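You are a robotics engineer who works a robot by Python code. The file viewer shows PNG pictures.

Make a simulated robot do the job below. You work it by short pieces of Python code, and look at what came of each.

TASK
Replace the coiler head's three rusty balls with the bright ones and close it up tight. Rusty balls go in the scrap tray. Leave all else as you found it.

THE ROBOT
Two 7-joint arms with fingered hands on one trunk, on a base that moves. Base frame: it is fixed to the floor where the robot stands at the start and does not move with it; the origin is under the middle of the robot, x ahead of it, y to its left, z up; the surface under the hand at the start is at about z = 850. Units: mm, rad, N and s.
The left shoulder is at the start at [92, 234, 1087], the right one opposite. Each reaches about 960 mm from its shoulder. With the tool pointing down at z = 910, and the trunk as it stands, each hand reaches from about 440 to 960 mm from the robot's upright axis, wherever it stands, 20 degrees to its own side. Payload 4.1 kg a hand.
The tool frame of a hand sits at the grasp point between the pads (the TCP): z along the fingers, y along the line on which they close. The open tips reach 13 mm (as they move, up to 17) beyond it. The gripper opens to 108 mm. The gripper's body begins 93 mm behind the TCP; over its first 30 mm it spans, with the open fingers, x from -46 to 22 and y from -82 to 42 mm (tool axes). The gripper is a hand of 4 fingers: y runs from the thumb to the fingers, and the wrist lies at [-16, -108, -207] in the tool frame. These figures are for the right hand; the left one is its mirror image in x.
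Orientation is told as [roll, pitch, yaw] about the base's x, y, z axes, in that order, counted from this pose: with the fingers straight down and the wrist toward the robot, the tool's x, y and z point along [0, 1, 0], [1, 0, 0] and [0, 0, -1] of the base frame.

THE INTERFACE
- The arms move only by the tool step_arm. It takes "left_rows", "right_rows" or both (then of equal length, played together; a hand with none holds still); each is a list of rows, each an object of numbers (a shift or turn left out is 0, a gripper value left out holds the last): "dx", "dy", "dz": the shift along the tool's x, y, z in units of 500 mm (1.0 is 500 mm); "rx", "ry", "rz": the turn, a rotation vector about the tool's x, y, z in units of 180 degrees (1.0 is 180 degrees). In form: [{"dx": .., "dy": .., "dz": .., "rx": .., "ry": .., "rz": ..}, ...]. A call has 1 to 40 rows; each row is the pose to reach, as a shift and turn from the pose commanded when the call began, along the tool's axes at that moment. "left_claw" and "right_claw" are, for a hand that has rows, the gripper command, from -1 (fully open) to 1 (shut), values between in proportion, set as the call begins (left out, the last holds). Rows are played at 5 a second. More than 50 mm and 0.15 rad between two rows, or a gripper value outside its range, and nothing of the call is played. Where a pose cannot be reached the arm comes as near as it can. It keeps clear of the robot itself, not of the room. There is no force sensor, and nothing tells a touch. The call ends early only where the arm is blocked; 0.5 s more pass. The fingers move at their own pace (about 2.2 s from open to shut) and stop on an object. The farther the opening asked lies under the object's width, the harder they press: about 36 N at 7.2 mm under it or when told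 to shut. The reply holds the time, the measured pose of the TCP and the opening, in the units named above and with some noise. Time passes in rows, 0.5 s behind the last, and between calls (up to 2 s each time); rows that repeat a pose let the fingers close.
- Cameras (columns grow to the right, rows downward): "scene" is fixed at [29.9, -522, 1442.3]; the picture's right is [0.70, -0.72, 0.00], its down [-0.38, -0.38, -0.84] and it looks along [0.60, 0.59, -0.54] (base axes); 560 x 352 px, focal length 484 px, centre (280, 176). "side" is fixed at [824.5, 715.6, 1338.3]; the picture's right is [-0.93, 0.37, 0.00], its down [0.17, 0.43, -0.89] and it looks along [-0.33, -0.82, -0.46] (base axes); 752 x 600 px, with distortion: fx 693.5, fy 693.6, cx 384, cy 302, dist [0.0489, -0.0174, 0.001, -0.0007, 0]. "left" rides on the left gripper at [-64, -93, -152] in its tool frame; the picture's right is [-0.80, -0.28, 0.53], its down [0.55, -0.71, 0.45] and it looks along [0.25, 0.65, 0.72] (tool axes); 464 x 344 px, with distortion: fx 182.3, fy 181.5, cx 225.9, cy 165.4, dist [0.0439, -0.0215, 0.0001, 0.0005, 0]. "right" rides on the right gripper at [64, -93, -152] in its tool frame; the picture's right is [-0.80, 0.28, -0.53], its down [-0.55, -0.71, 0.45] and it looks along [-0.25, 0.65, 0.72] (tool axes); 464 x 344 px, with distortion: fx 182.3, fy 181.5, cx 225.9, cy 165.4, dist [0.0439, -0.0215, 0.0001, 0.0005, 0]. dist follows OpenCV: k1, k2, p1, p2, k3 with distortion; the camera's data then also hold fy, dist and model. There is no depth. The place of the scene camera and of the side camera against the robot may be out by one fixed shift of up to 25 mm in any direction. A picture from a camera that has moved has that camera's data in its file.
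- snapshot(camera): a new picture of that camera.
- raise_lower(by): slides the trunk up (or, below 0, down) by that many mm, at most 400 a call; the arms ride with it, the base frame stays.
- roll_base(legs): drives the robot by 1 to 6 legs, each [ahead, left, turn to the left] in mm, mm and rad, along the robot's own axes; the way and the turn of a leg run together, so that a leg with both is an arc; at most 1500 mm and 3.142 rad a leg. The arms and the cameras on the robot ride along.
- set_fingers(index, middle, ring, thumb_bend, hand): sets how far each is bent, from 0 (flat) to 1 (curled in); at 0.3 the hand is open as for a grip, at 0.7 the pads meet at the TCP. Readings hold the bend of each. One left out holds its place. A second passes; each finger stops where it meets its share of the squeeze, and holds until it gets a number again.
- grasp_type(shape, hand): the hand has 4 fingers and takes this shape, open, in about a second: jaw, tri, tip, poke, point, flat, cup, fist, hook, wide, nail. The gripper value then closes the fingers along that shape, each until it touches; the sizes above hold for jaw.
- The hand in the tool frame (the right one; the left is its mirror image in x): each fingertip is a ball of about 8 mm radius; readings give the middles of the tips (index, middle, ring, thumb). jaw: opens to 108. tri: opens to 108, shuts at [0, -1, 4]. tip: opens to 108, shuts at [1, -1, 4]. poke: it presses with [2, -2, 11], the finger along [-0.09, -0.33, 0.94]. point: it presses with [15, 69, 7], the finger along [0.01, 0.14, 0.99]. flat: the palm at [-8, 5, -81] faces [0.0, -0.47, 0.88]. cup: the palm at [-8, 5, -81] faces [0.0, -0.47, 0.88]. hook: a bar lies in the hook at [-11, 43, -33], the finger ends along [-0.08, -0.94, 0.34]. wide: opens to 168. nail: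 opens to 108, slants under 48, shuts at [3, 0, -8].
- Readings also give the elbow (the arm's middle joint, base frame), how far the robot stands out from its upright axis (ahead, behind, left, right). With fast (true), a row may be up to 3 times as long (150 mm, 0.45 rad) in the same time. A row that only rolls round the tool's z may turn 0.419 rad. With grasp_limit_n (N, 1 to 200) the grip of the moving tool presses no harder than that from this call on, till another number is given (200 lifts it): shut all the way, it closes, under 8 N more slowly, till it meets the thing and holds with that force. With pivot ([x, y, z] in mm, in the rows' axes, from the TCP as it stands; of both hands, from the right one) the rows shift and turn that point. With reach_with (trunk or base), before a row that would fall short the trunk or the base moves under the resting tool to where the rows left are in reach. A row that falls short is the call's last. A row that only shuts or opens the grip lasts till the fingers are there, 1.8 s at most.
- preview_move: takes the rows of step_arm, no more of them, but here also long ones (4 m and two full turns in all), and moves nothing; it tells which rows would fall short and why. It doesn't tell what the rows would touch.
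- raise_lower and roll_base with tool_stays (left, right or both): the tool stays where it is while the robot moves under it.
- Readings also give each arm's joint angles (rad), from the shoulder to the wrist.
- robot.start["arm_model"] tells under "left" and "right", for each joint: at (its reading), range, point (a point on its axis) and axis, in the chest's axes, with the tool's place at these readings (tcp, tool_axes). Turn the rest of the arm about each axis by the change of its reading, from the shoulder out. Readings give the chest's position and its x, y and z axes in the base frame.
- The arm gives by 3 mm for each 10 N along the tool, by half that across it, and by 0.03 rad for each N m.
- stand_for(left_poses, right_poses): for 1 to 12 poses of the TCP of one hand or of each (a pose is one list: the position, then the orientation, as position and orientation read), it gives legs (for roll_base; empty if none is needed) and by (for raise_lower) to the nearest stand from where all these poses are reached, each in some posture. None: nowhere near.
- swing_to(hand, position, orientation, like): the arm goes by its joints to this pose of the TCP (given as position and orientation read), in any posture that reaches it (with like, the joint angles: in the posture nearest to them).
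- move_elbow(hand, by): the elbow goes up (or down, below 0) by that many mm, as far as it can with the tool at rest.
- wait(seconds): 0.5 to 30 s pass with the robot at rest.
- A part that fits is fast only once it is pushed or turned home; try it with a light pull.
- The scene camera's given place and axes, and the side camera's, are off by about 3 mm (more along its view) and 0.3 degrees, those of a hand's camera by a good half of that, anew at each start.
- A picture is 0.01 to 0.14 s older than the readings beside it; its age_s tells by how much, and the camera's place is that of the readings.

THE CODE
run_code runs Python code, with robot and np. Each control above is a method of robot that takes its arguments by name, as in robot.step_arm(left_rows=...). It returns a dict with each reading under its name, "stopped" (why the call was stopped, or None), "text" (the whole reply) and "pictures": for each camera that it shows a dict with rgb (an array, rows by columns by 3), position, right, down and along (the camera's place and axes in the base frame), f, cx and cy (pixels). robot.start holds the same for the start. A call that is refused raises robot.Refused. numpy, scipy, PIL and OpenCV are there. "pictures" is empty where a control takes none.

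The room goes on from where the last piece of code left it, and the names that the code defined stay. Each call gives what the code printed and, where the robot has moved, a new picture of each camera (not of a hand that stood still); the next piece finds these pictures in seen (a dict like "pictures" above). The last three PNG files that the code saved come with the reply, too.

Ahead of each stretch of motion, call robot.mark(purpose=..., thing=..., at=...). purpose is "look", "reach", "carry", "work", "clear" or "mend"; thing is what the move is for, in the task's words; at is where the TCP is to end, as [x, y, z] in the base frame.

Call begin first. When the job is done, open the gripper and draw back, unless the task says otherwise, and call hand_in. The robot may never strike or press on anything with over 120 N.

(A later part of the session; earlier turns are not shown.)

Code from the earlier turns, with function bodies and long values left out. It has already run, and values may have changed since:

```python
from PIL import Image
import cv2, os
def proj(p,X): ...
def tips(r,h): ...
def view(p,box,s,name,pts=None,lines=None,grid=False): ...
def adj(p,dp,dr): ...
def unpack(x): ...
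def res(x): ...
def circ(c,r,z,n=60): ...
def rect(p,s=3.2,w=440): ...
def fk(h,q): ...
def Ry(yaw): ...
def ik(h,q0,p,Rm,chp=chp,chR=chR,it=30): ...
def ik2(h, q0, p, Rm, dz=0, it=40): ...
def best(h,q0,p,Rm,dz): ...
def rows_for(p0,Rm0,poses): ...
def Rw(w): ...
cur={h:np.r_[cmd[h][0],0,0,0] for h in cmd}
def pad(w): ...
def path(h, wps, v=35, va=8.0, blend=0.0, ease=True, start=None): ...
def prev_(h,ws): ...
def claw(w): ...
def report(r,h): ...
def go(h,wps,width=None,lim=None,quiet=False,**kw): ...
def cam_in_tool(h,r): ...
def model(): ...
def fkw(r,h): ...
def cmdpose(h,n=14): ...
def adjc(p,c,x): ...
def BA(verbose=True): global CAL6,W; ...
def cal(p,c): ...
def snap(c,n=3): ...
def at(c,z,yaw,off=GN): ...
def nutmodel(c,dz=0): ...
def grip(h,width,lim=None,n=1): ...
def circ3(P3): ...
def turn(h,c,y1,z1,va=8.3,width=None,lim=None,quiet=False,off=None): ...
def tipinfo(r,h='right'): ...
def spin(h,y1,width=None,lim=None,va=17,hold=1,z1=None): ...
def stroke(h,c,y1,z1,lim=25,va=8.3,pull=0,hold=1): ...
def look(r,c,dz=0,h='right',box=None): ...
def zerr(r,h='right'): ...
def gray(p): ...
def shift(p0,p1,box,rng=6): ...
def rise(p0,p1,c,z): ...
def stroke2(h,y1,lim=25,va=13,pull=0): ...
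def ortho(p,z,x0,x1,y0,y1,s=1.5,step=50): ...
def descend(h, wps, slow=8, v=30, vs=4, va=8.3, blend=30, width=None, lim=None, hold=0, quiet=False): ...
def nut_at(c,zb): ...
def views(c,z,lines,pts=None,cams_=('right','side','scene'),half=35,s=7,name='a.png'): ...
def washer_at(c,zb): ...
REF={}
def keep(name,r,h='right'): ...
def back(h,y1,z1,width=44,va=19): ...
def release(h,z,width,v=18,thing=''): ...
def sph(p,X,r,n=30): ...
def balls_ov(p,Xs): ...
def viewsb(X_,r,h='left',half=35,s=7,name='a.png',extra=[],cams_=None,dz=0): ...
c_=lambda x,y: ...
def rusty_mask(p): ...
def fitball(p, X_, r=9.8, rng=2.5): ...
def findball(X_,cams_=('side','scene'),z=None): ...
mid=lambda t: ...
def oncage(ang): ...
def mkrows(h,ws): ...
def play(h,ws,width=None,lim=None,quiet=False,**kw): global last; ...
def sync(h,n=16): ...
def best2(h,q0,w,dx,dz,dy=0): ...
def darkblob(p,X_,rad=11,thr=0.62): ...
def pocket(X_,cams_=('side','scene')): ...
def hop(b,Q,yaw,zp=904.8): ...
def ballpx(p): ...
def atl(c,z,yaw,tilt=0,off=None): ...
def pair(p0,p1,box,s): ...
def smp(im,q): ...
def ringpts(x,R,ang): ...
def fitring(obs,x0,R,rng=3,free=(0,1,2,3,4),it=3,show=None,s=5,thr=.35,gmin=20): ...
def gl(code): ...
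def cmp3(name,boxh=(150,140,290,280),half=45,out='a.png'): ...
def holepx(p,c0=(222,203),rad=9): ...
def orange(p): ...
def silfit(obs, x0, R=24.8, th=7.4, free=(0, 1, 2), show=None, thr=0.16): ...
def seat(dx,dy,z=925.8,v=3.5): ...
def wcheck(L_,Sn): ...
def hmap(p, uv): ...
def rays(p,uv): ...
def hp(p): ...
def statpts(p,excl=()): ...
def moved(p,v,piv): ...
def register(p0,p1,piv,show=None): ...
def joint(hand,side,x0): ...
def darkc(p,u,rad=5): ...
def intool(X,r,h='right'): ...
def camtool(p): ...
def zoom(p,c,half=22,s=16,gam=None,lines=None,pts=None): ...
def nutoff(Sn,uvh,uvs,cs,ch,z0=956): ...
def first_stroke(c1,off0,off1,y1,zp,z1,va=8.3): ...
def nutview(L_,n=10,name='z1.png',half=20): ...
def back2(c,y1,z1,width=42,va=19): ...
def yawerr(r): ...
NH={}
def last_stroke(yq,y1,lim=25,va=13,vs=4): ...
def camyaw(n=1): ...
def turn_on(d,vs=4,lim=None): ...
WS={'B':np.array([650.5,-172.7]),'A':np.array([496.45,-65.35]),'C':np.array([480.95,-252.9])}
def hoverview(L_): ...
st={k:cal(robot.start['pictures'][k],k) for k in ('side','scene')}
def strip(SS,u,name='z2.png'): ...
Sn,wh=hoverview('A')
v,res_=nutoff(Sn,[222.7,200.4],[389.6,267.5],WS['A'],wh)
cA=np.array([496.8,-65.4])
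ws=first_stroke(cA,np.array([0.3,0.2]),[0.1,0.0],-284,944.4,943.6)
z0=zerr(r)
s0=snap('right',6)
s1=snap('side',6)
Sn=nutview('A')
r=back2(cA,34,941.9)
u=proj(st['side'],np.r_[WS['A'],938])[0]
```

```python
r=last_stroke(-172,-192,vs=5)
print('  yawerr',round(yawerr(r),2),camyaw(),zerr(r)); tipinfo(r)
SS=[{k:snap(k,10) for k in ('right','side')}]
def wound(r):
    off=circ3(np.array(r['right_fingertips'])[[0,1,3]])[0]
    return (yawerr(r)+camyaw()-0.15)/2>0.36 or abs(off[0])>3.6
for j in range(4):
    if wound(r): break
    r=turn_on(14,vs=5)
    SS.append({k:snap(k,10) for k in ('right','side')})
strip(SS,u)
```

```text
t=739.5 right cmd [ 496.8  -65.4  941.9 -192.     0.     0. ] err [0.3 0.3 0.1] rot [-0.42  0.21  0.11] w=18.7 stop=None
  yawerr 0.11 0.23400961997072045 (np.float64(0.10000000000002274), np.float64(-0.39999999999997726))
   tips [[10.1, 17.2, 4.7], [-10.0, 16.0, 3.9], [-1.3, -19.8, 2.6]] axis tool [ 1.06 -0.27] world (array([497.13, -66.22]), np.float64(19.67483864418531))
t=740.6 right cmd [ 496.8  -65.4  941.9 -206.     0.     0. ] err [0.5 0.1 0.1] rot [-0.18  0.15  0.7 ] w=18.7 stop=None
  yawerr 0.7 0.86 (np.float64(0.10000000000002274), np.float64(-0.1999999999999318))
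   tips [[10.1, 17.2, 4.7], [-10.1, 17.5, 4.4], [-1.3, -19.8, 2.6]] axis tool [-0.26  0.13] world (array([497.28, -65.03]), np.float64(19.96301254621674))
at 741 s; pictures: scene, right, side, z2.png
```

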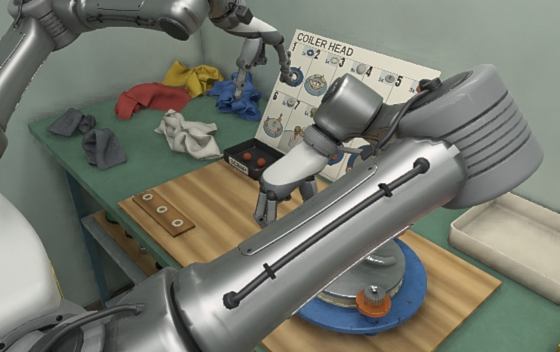

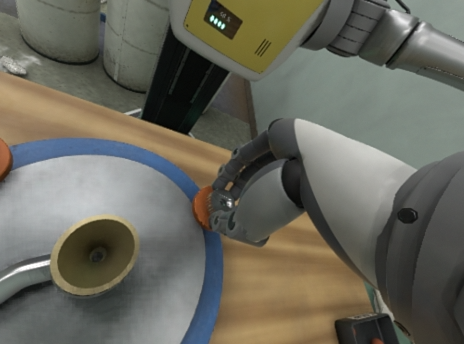

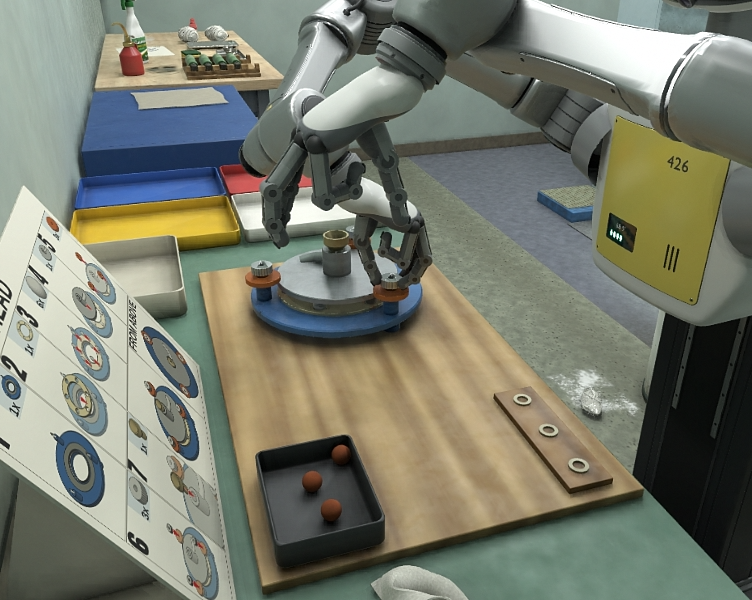

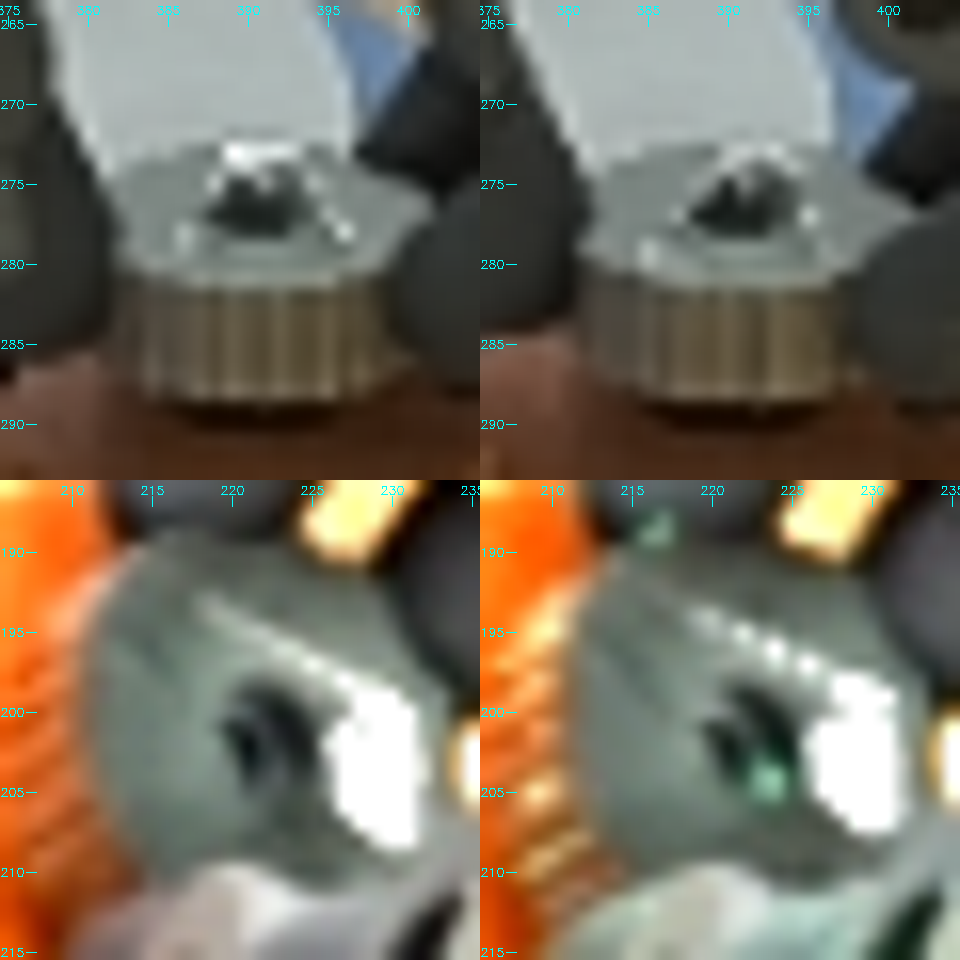

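```python
r=turn_on(7,vs=3.5)
SS.append({k:snap(k,10) for k in ('right','side')})
strip(SS,u)
print(shift(SS[-2]['side'],SS[-1]['side'],(384,271,397,290),2),shift(SS[-2]['side'],SS[-1]['side'],(246,255,280,325),2))
```

```text
t=741.5 right cmd [ 496.8  -65.4  941.9 -213.     0.     0. ] err [ 1.  -0.5  1.2] rot [0.01 0.13 0.65] w=18.9 stop=None
  yawerr 0.65 0.82 (np.float64(1.2000000000000455), np.float64(0.3000000000000682))
   tips [[10.8, 15.6, 4.0], [-10.0, 18.0, 4.2], [-1.3, -19.8, 2.6]] axis tool [-1.53  0.05] world (array([498.57, -64.58]), np.float64(19.85027645498149))
(array([0., 0.]), 0.9553791284561157) (array([0., 0.]), 0.9979135394096375)
at 742 s; pictures: scene, right, side, z2.png
```

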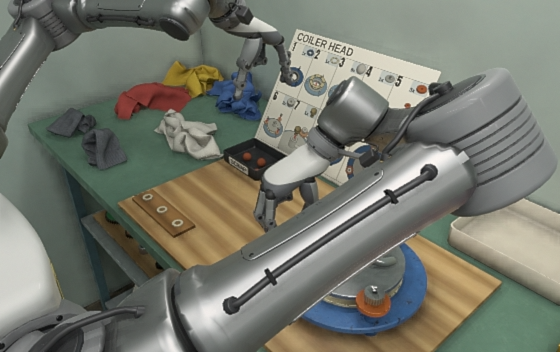

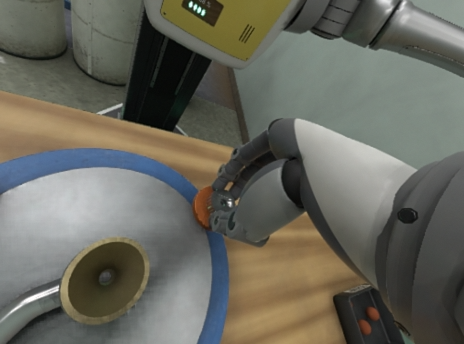

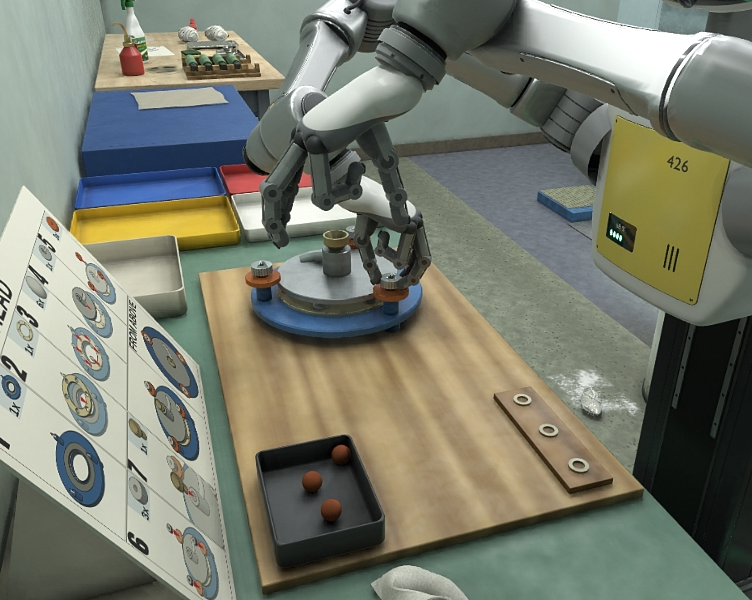

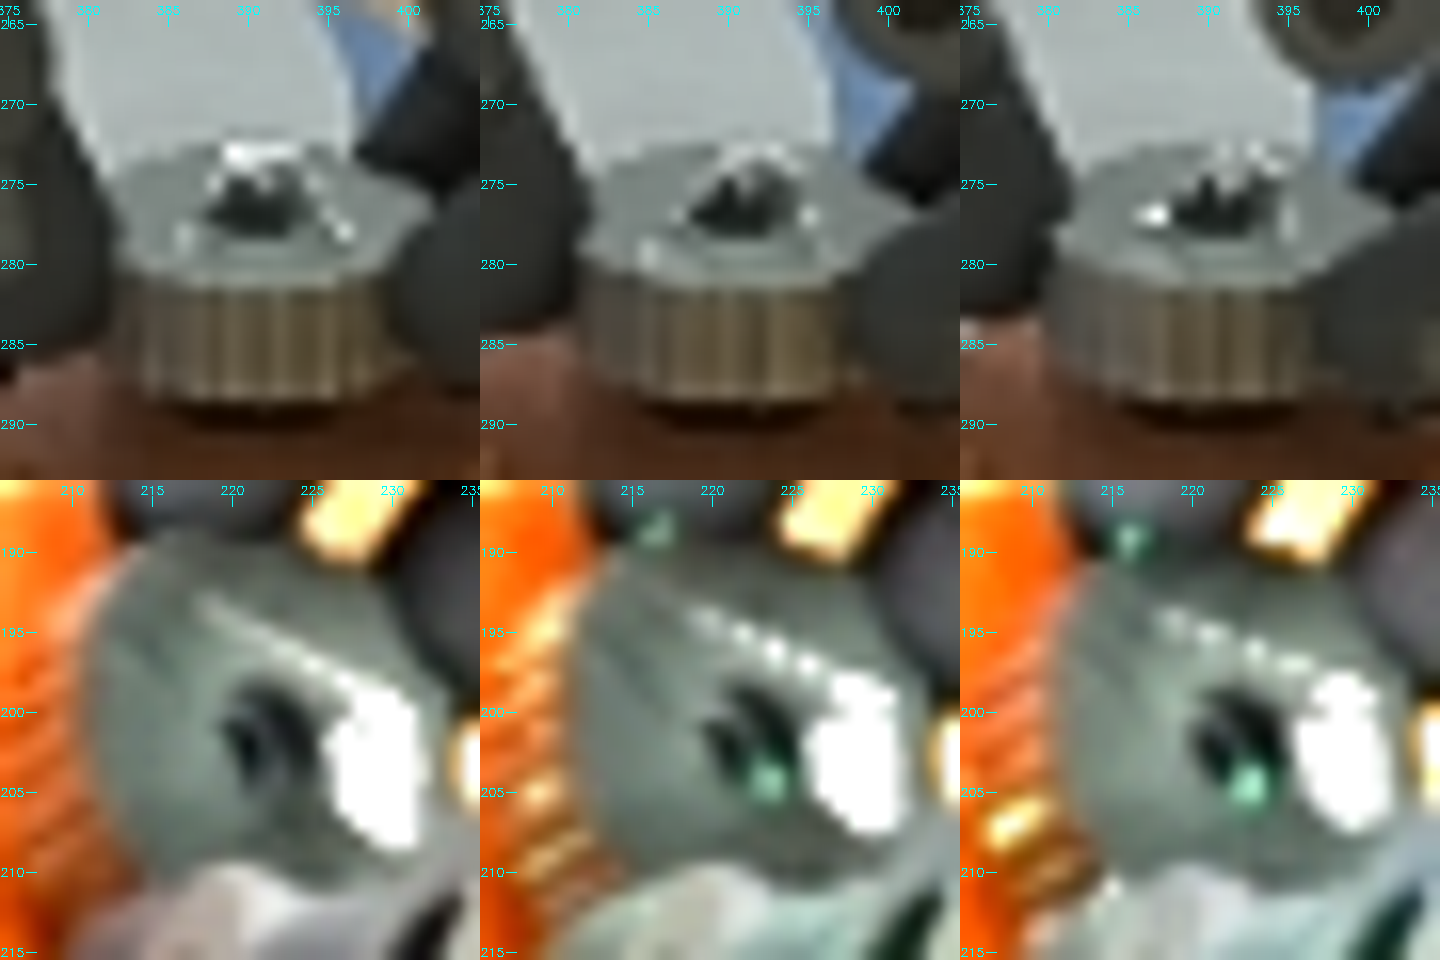

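```python
def pdiff(a,b,box):
    x0,y0,x1,y1=box; A_=gray(a)[y0:y1,x0:x1].astype(float); B_=gray(b)[y0:y1,x0:x1].astype(float)
    return round(float(np.corrcoef(A_.ravel(),B_.ravel())[0,1]),3)
r=turn_on(8,vs=4)
SS.append({k:snap(k,10) for k in ('right','side')})
strip(SS,u)
print([pdiff(SS[j]['side'],SS[j+1]['side'],(384,272,397,281)) for j in range(len(SS)-1)],shift(SS[-2]['side'],SS[-1]['side'],(246,255,280,325),2))
```

```text
t=742.4 right cmd [ 496.8  -65.4  941.9 -221.     0.     0. ] err [-1.6 -2.   0.8] rot [0.15 0.17 0.23] w=19.2 stop=None
  yawerr 0.23 0.29 (np.float64(0.8000000000000682), np.float64(-0.29999999999984084))
   tips [[9.4, 15.0, 4.5], [-10.0, 18.0, 4.2], [-1.3, -19.8, 2.6]] axis tool [-2.89 -0.27] world (array([497.28, -65.37]), np.float64(19.602464747566465))
[0.849, 0.923, 0.994] (array([0., 0.]), 0.9980695247650146)
at 742 s; pictures: scene, right, side, z2.png
```

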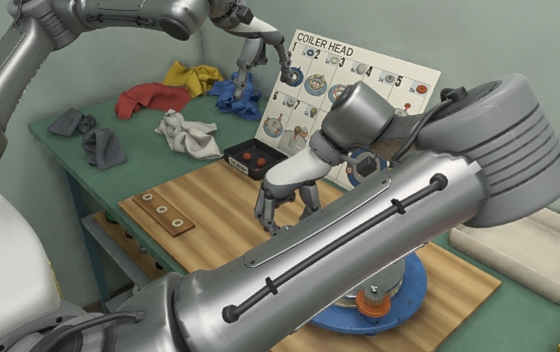

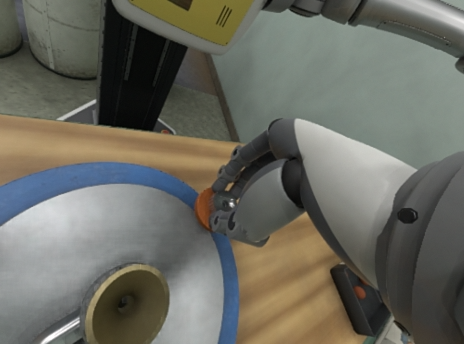

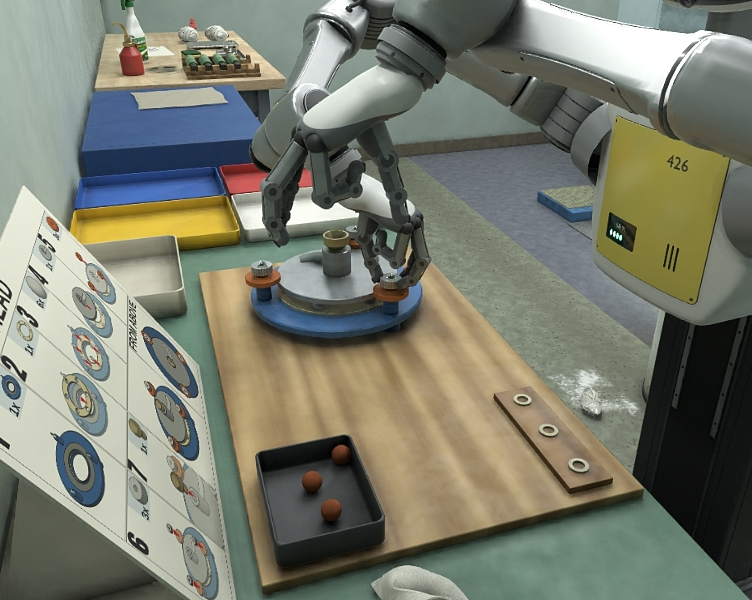

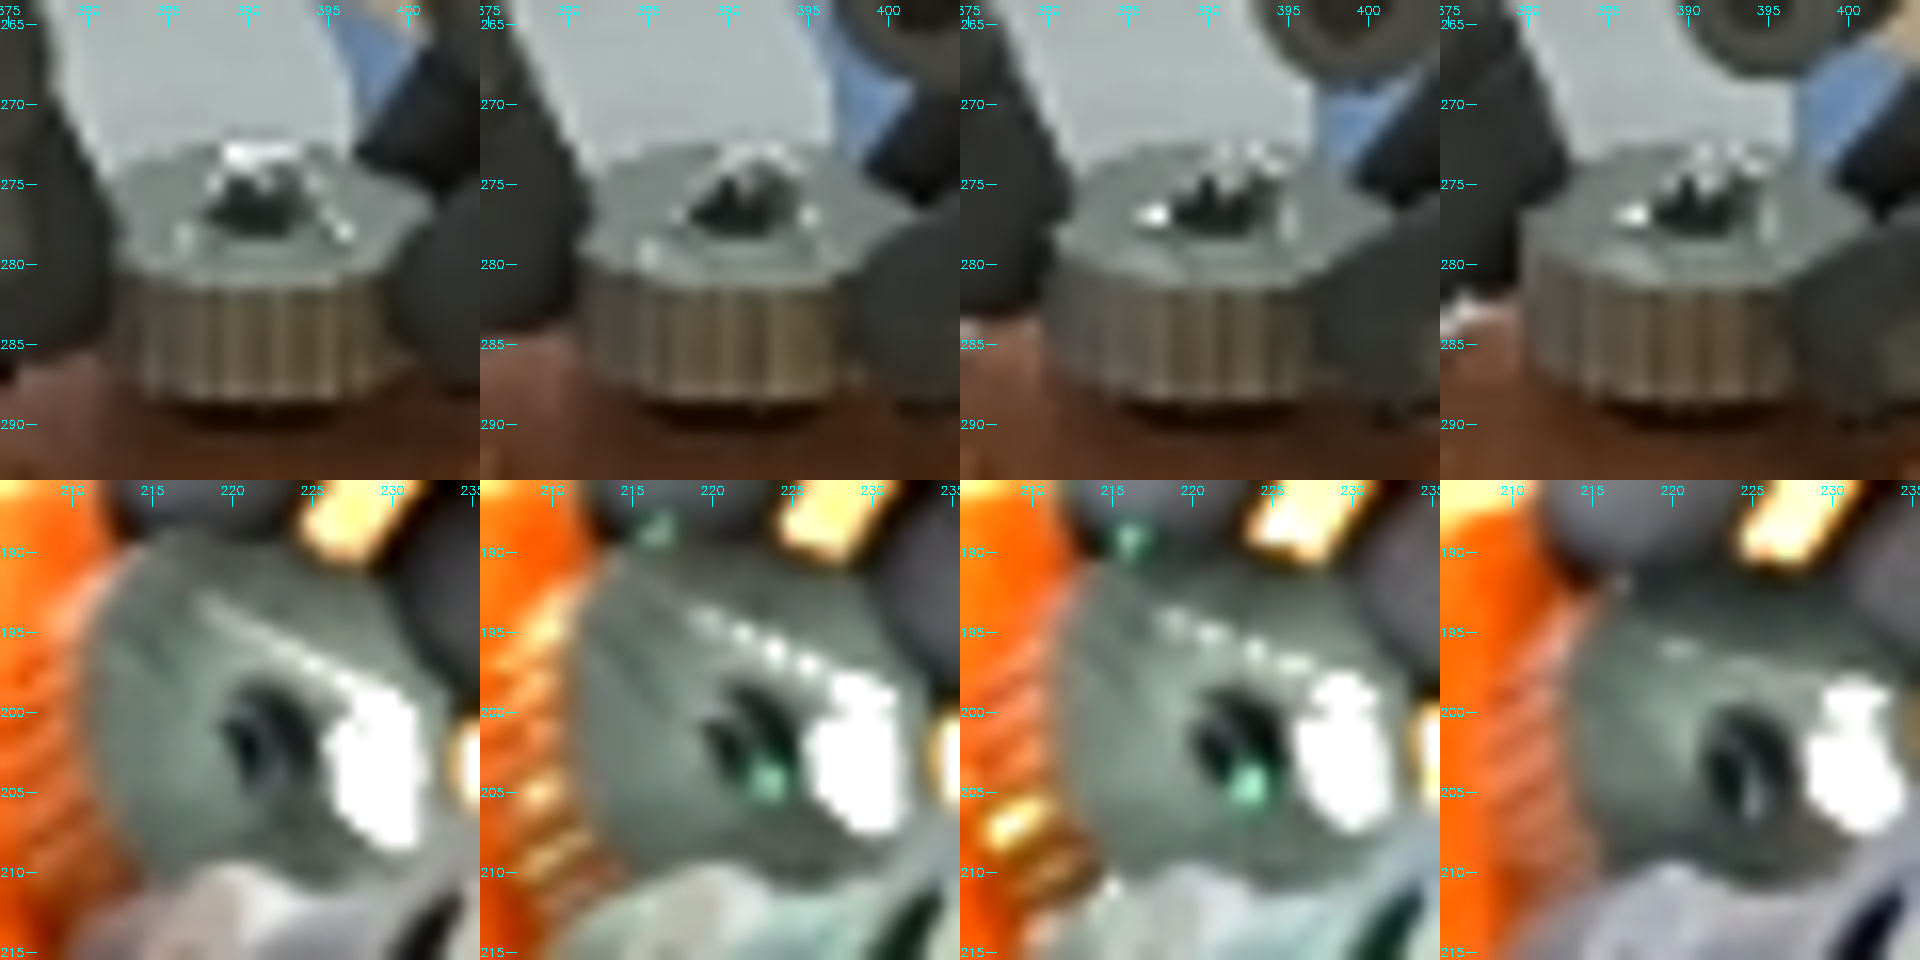

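```python
end=np.array([530,-380,1080,-170,0,0.])
robot.mark(purpose='clear',thing='coiler head',at=[float(x) for x in end[:3]])
c0=cur['right'].copy()
r=play('right',[c0,c0+[0,0,8,0,0,0],c0+[0,0,26,0,0,0]],width=44,quiet=True)
ws=path('right',[[497,-70,1040,-218,0,0],end],v=35,blend=35)
t=prev_('right',ws); print(t); assert 'every row' in t
r=play('right',ws,width=108,lim=200)
F={k:snap(k,16) for k in ('side','scene','right','left')}
Image.fromarray(np.vstack([view(st['side'],(235,215,440,350),7,None),view(F['side'],(235,215,440,350),7,None)])).save('a.png')
Image.fromarray(np.vstack([np.hstack([view(st['side'],(0,150,752,600),1.25,None),view(F['side'],(0,150,752,600),1.25,None)]),np.hstack([cv2.resize(st['scene']['rgb'],(940,591)),cv2.resize(F['scene']['rgb'],(940,591))])])).save('b.png')
rows=[]
for pp in (st['side'],F['side']):
    ims=[]
    for L_ in 'BCA':
        c=WS[L_]; uu=proj(pp,np.r_[c,932])[0]; ims.append(zoom(pp,uu,half=20))
    rows.append(np.hstack(ims))
Image.fromarray(np.vstack(rows)).save('c.png')
print(r['text'])
```

```text
every row is in reach
t=747.6 right cmd [ 530. -380. 1080. -170.    0.    0.] err [-0.9 -0.1 -0.1] rot [0.27 0.11 0.  ] w=107.7 stop=None
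t: 747.6
left_position: [629.9, 122.2, 1107.4]
left_orientation: [-0.002, 0.001, 0.006]
left_gripper_width: 103.5
left_shape: tri
left_bend: [0.3, 0.3, 0.95, 0.33]
left_fingertips: [[-8.9, 61.2, 3.8], [9.3, 62.0, 3.8], [26.5, -7.3, -59.8], [7.3, -60.4, 1.7]]
left_joint angles: [1.784, 1.059, -1.187, 2.028, 1.389, -1.543, 1.377]
left_elbow: [378.1, 443.2, 1233.3]
right_position: [529.1, -380.1, 1079.9]
right_orientation: [-0.005, -0.001, -2.967]
right_gripper_width: 107.7
right_shape: tri
right_bend: [0.32, 0.3, 0.95, 0.24]
right_fingertips: [[8.6, 57.2, 5.4], [-9.1, 61.6, 4.0], [-27.3, -8.8, -60.2], [-7.0, -61.4, 1.9]]
right_joint angles: [2.281, 1.131, -2.459, 1.276, -0.75, 2.018, -0.031]
right_elbow: [309.4, -434.2, 1331.7]
right joints allow a turn about the tool's z of: [2.793, -3.142]
trunk travel left (down, up): [-573.0, 367.0]
robot x, y, heading: [2.5, 0.3, 0.004]
stands out: [712.0, 289.0, 506.0, 519.0]
chest position: [3.7, 0.1, 1065.0]
chest axes: [[1.0, 0.0015, -0.0044], [-0.0015, 1.0, 0.0005], [0.0044, -0.0005, 1.0]]
at 748 s; pictures: scene, right, side, a.png, b.png, c.png
```

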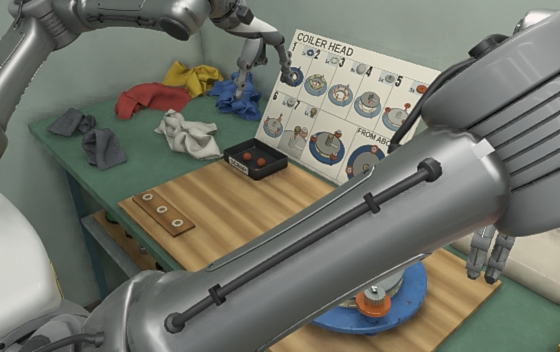

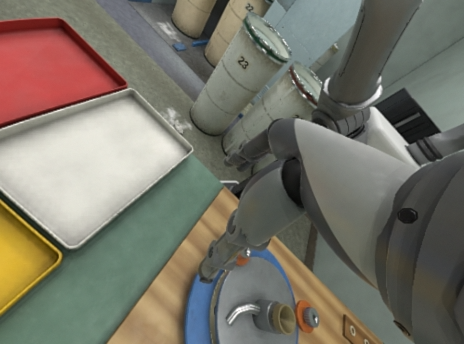

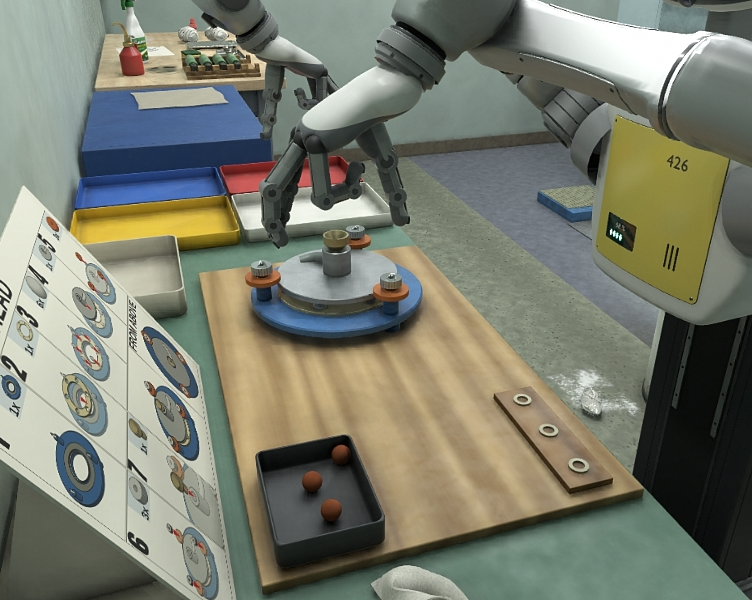

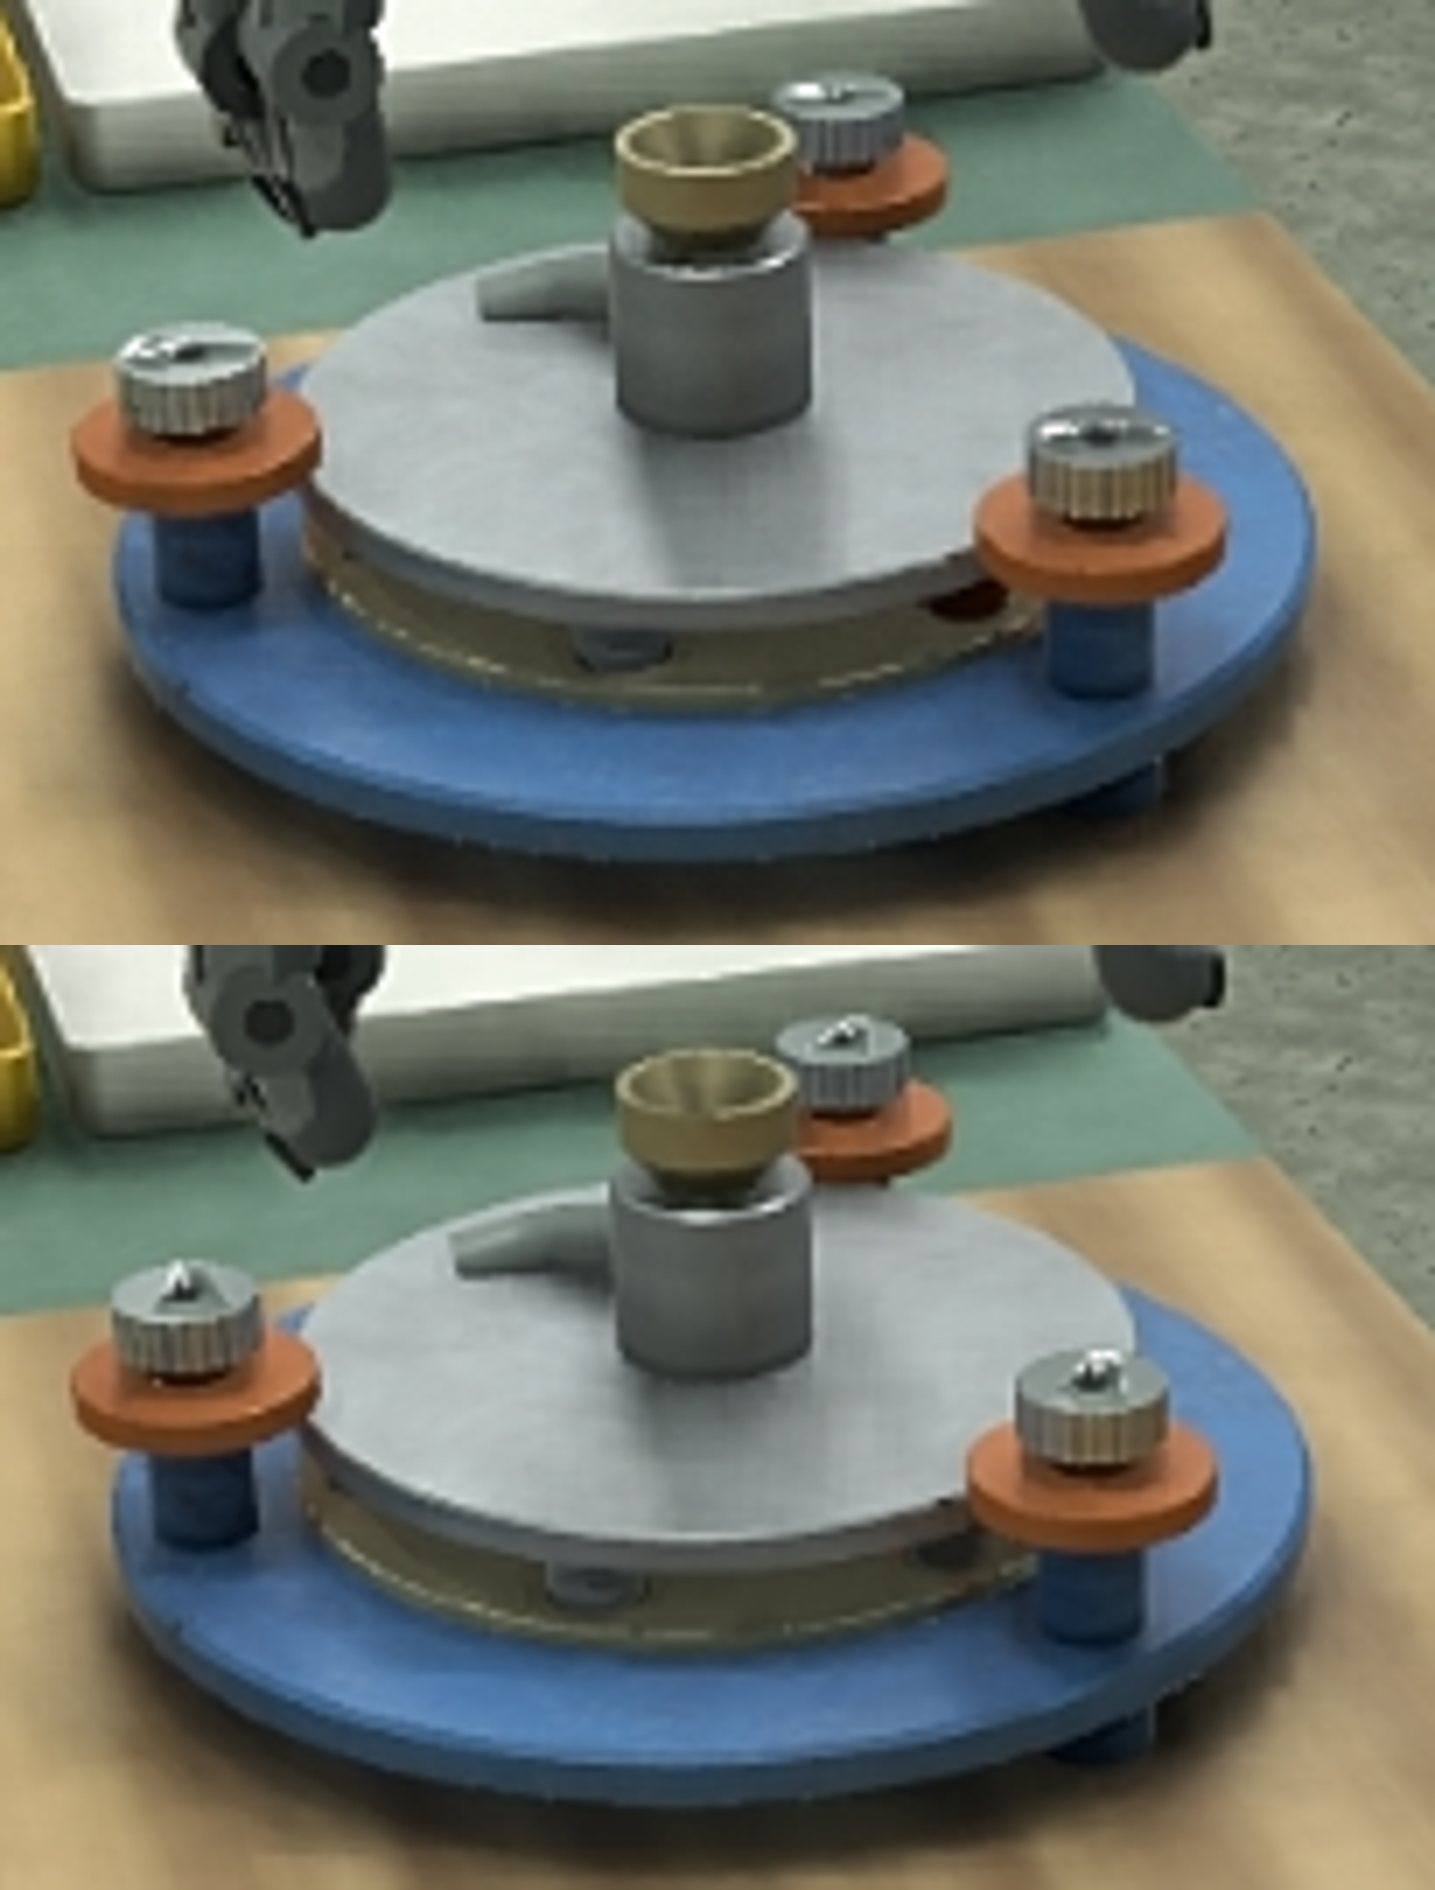

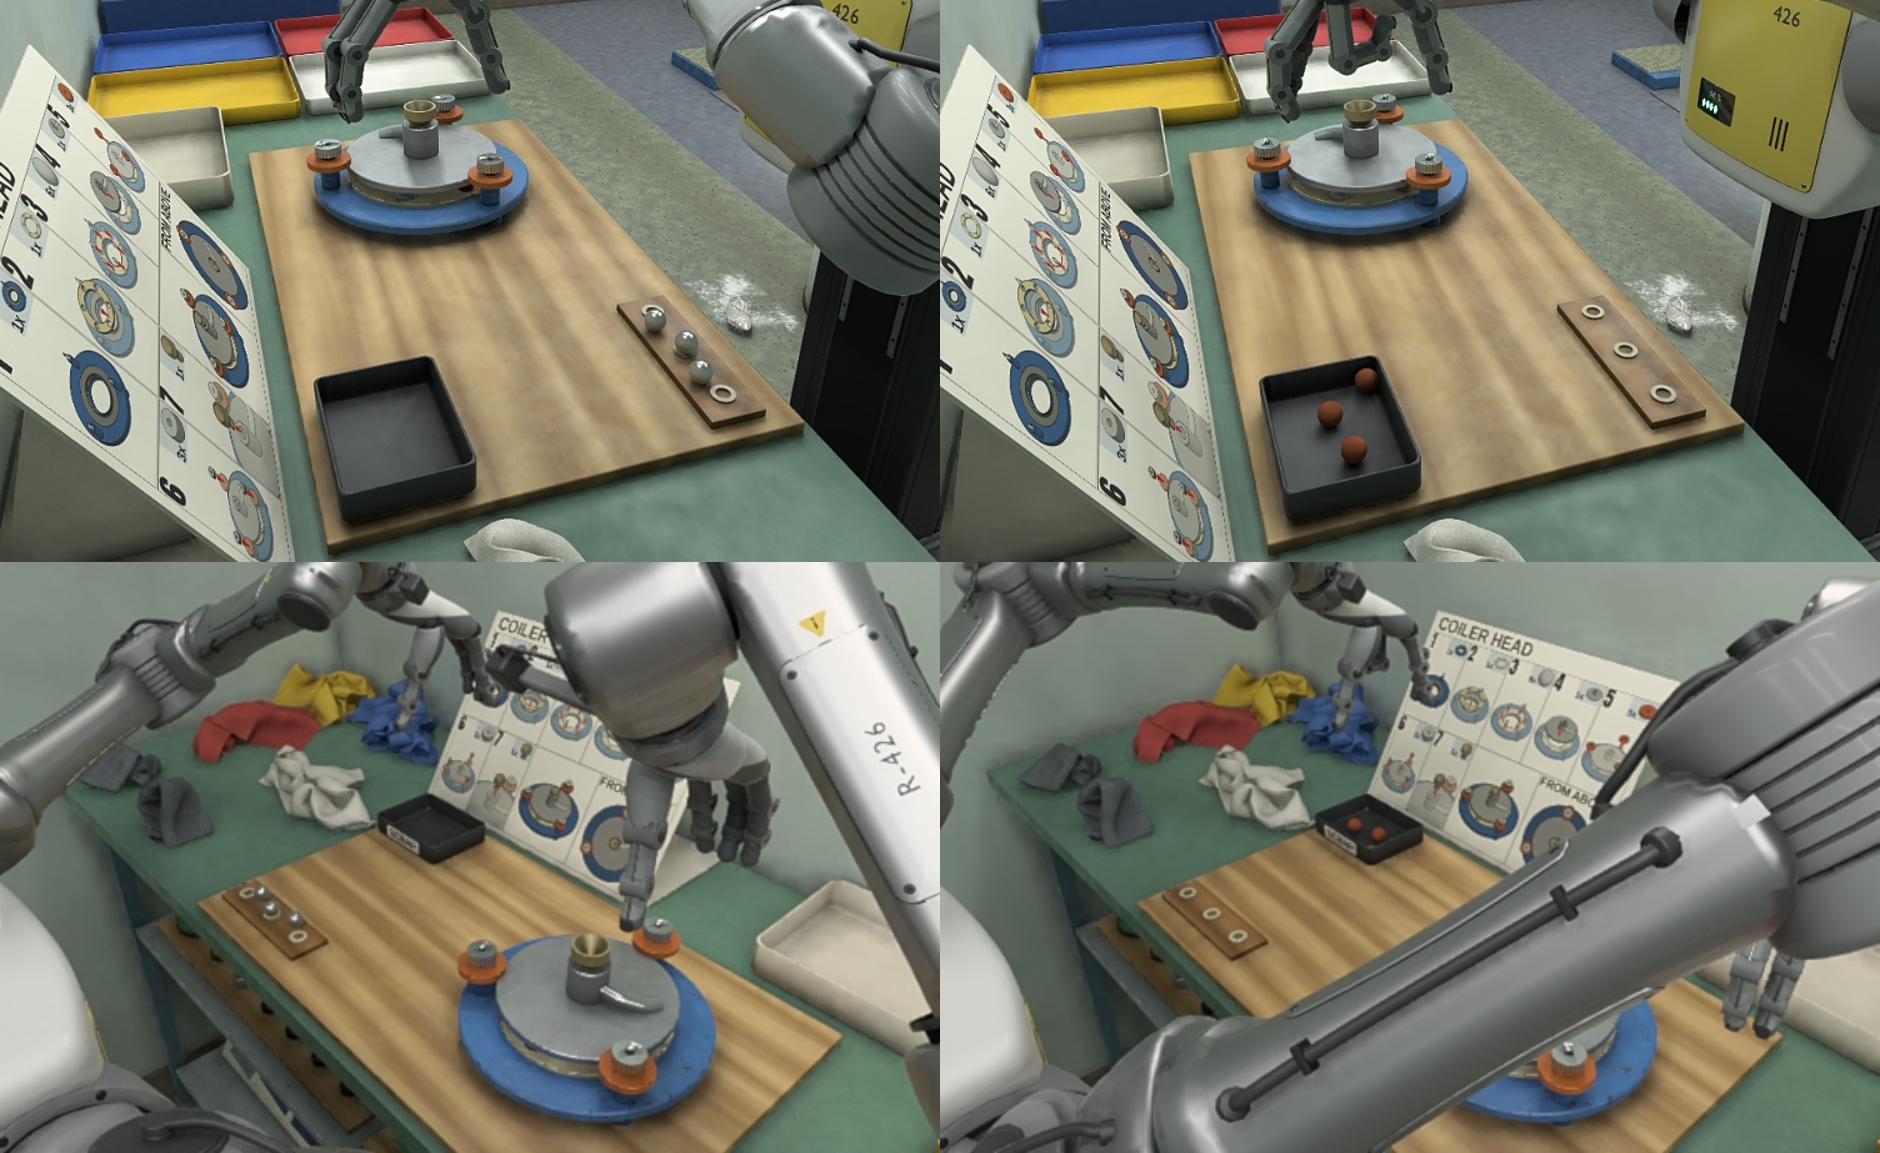

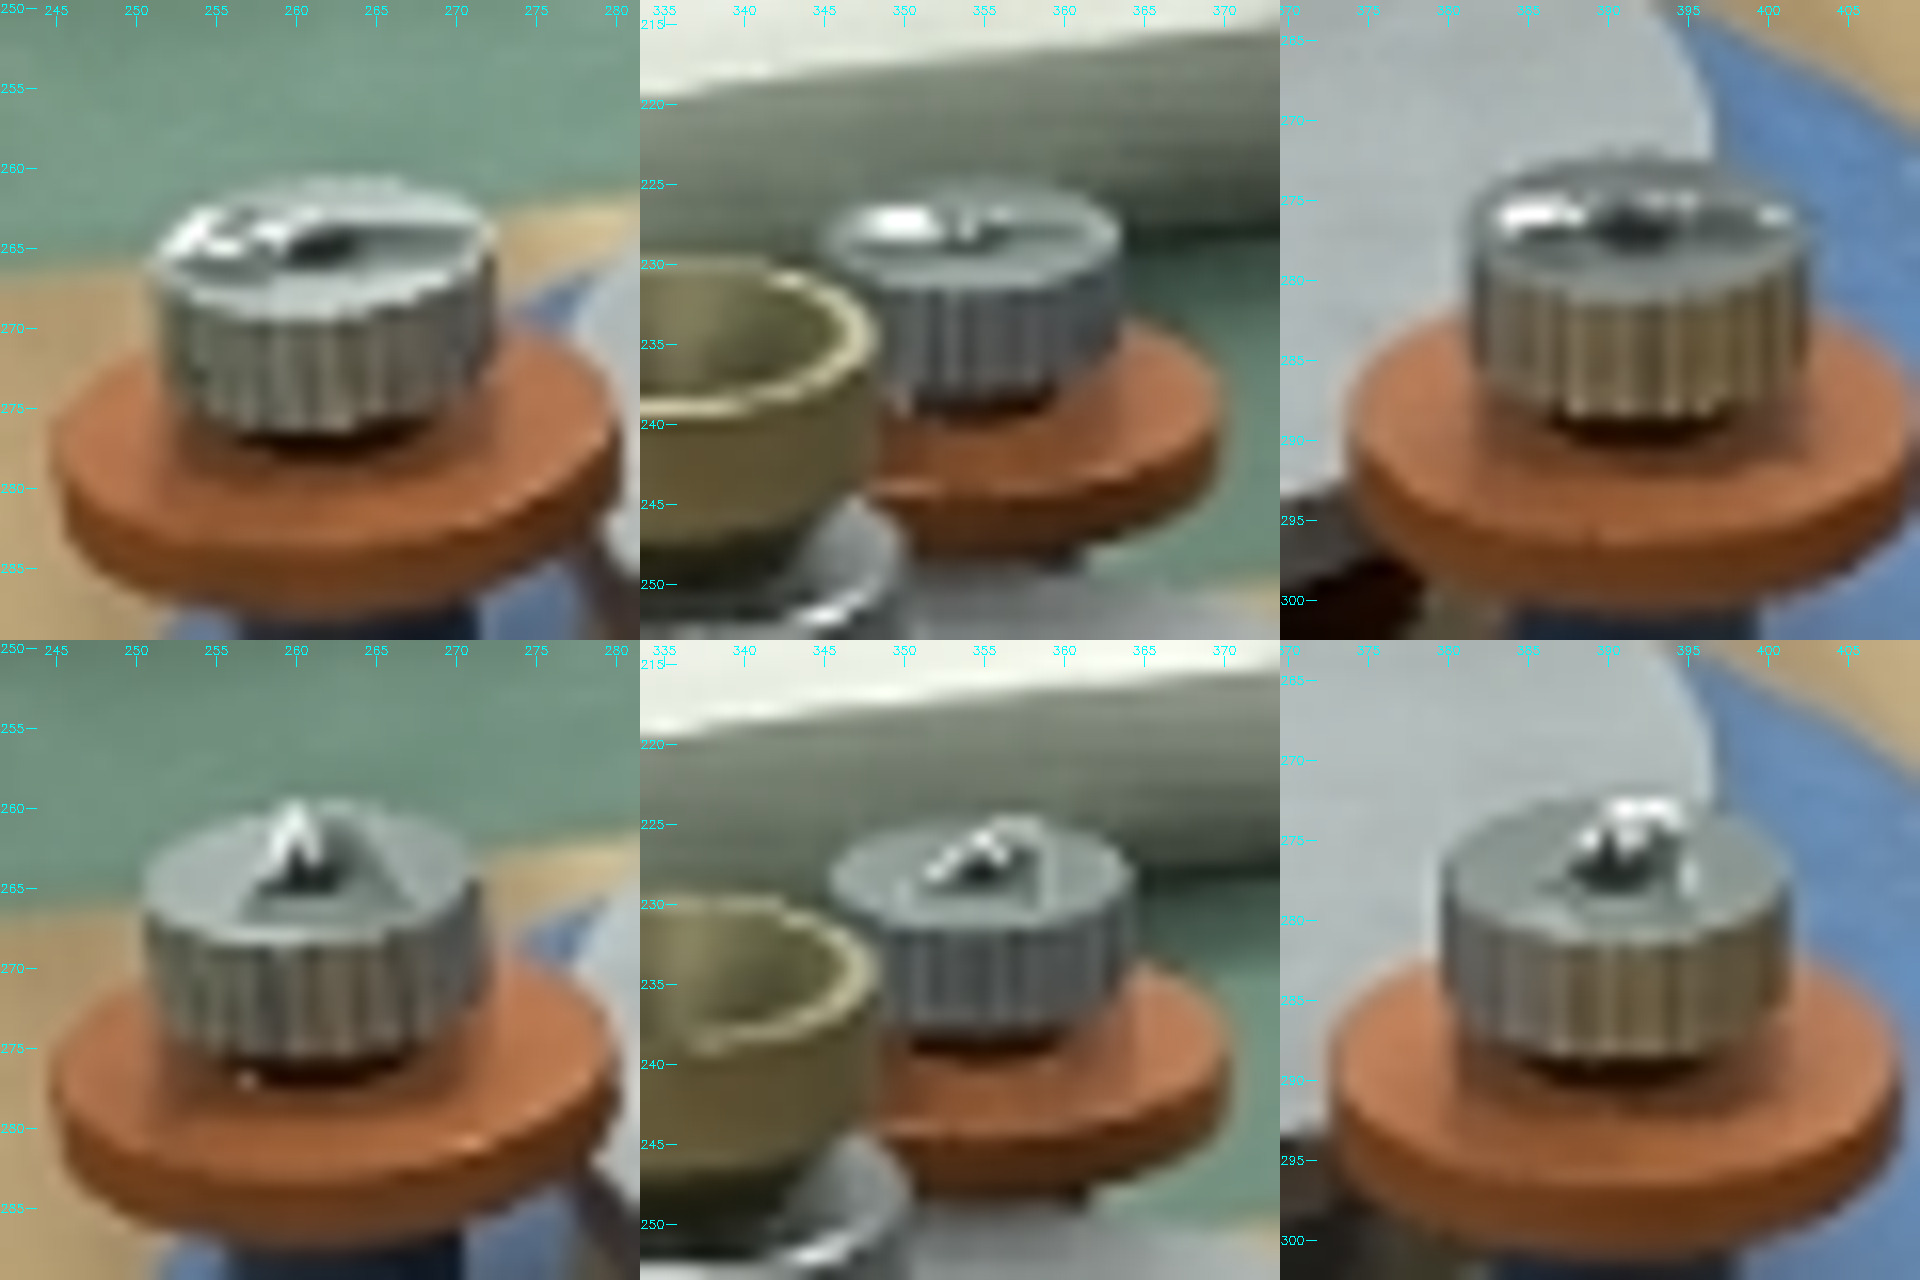

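```python
s0,s1=st['side'],F['side']
def vprof(p,x0,x1,y0,y1):
    g=gray(p)[y0:y1,x0:x1].astype(np.float32).mean(1); return cv2.resize(g[:,None],(1,len(g)*16),interpolation=cv2.INTER_CUBIC)[:,0]
def vshift(x0,x1,y0,y1,dx):
    a=vprof(s0,x0,x1,y0,y1); best=[]
    M=np.float32([[1,0,-dx],[0,1,0]]); q=dict(s1); q['rgb']=cv2.warpAffine(s1['rgb'],M,s1['rgb'].shape[1::-1],flags=cv2.INTER_CUBIC)
    b=vprof(q,x0,x1,y0-3,y1+3)
    c=[np.corrcoef(np.diff(a),np.diff(b[k:k+len(a)]))[0,1] for k in range(97)]
    return round(np.argmax(c)/16-3,2)
for L_,(xn,yn,yw,dx) in {'B':(262,(268,281),(281,291),-0.75),'C':(356,(230,242),(242,250),0.6),'A':(392,(280,293),(294,304),-1.5)}.items():
    print(L_,'nut',vshift(xn-4,xn+5,*yn,dx),'washer',vshift(xn-4,xn+5,*yw,dx))
for nm,bx in (('trumpet',(322,228,348,252)),('hub',(320,252,353,280)),('plate front',(300,292,370,306)),('base front',(300,325,380,343)),('tray',(250,430,390,572)),('rack',(492,385,615,495)),('card',(0,300,200,560))):
    print(nm,shift(s0,s1,bx,6) if bx[0]>6 else shift(s0,s1,(10,300,200,560),6))
```

```text
B nut -0.75 washer -0.62
C nut -0.06 washer 0.06
A nut 0.06 washer 0.19
trumpet (array([ 0.12, -0.25]), 0.9097535610198975)
hub (array([ 0.12, -0.25]), 0.9589976072311401)
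plate front (array([-0.62, -0.25]), 0.9822034239768982)
base front (array([-0.5 , -0.38]), 0.9924591183662415)
tray (array([ 4.  , -0.62]), 0.9539058804512024)
rack (array([0.12, 0.12]), 0.8351384401321411)
card (array([0., 0.]), 0.9986186623573303)
at 748 s; pictures: none, as the robot has not moved
```

Request:
hand_in()

```text
Handed in.
```

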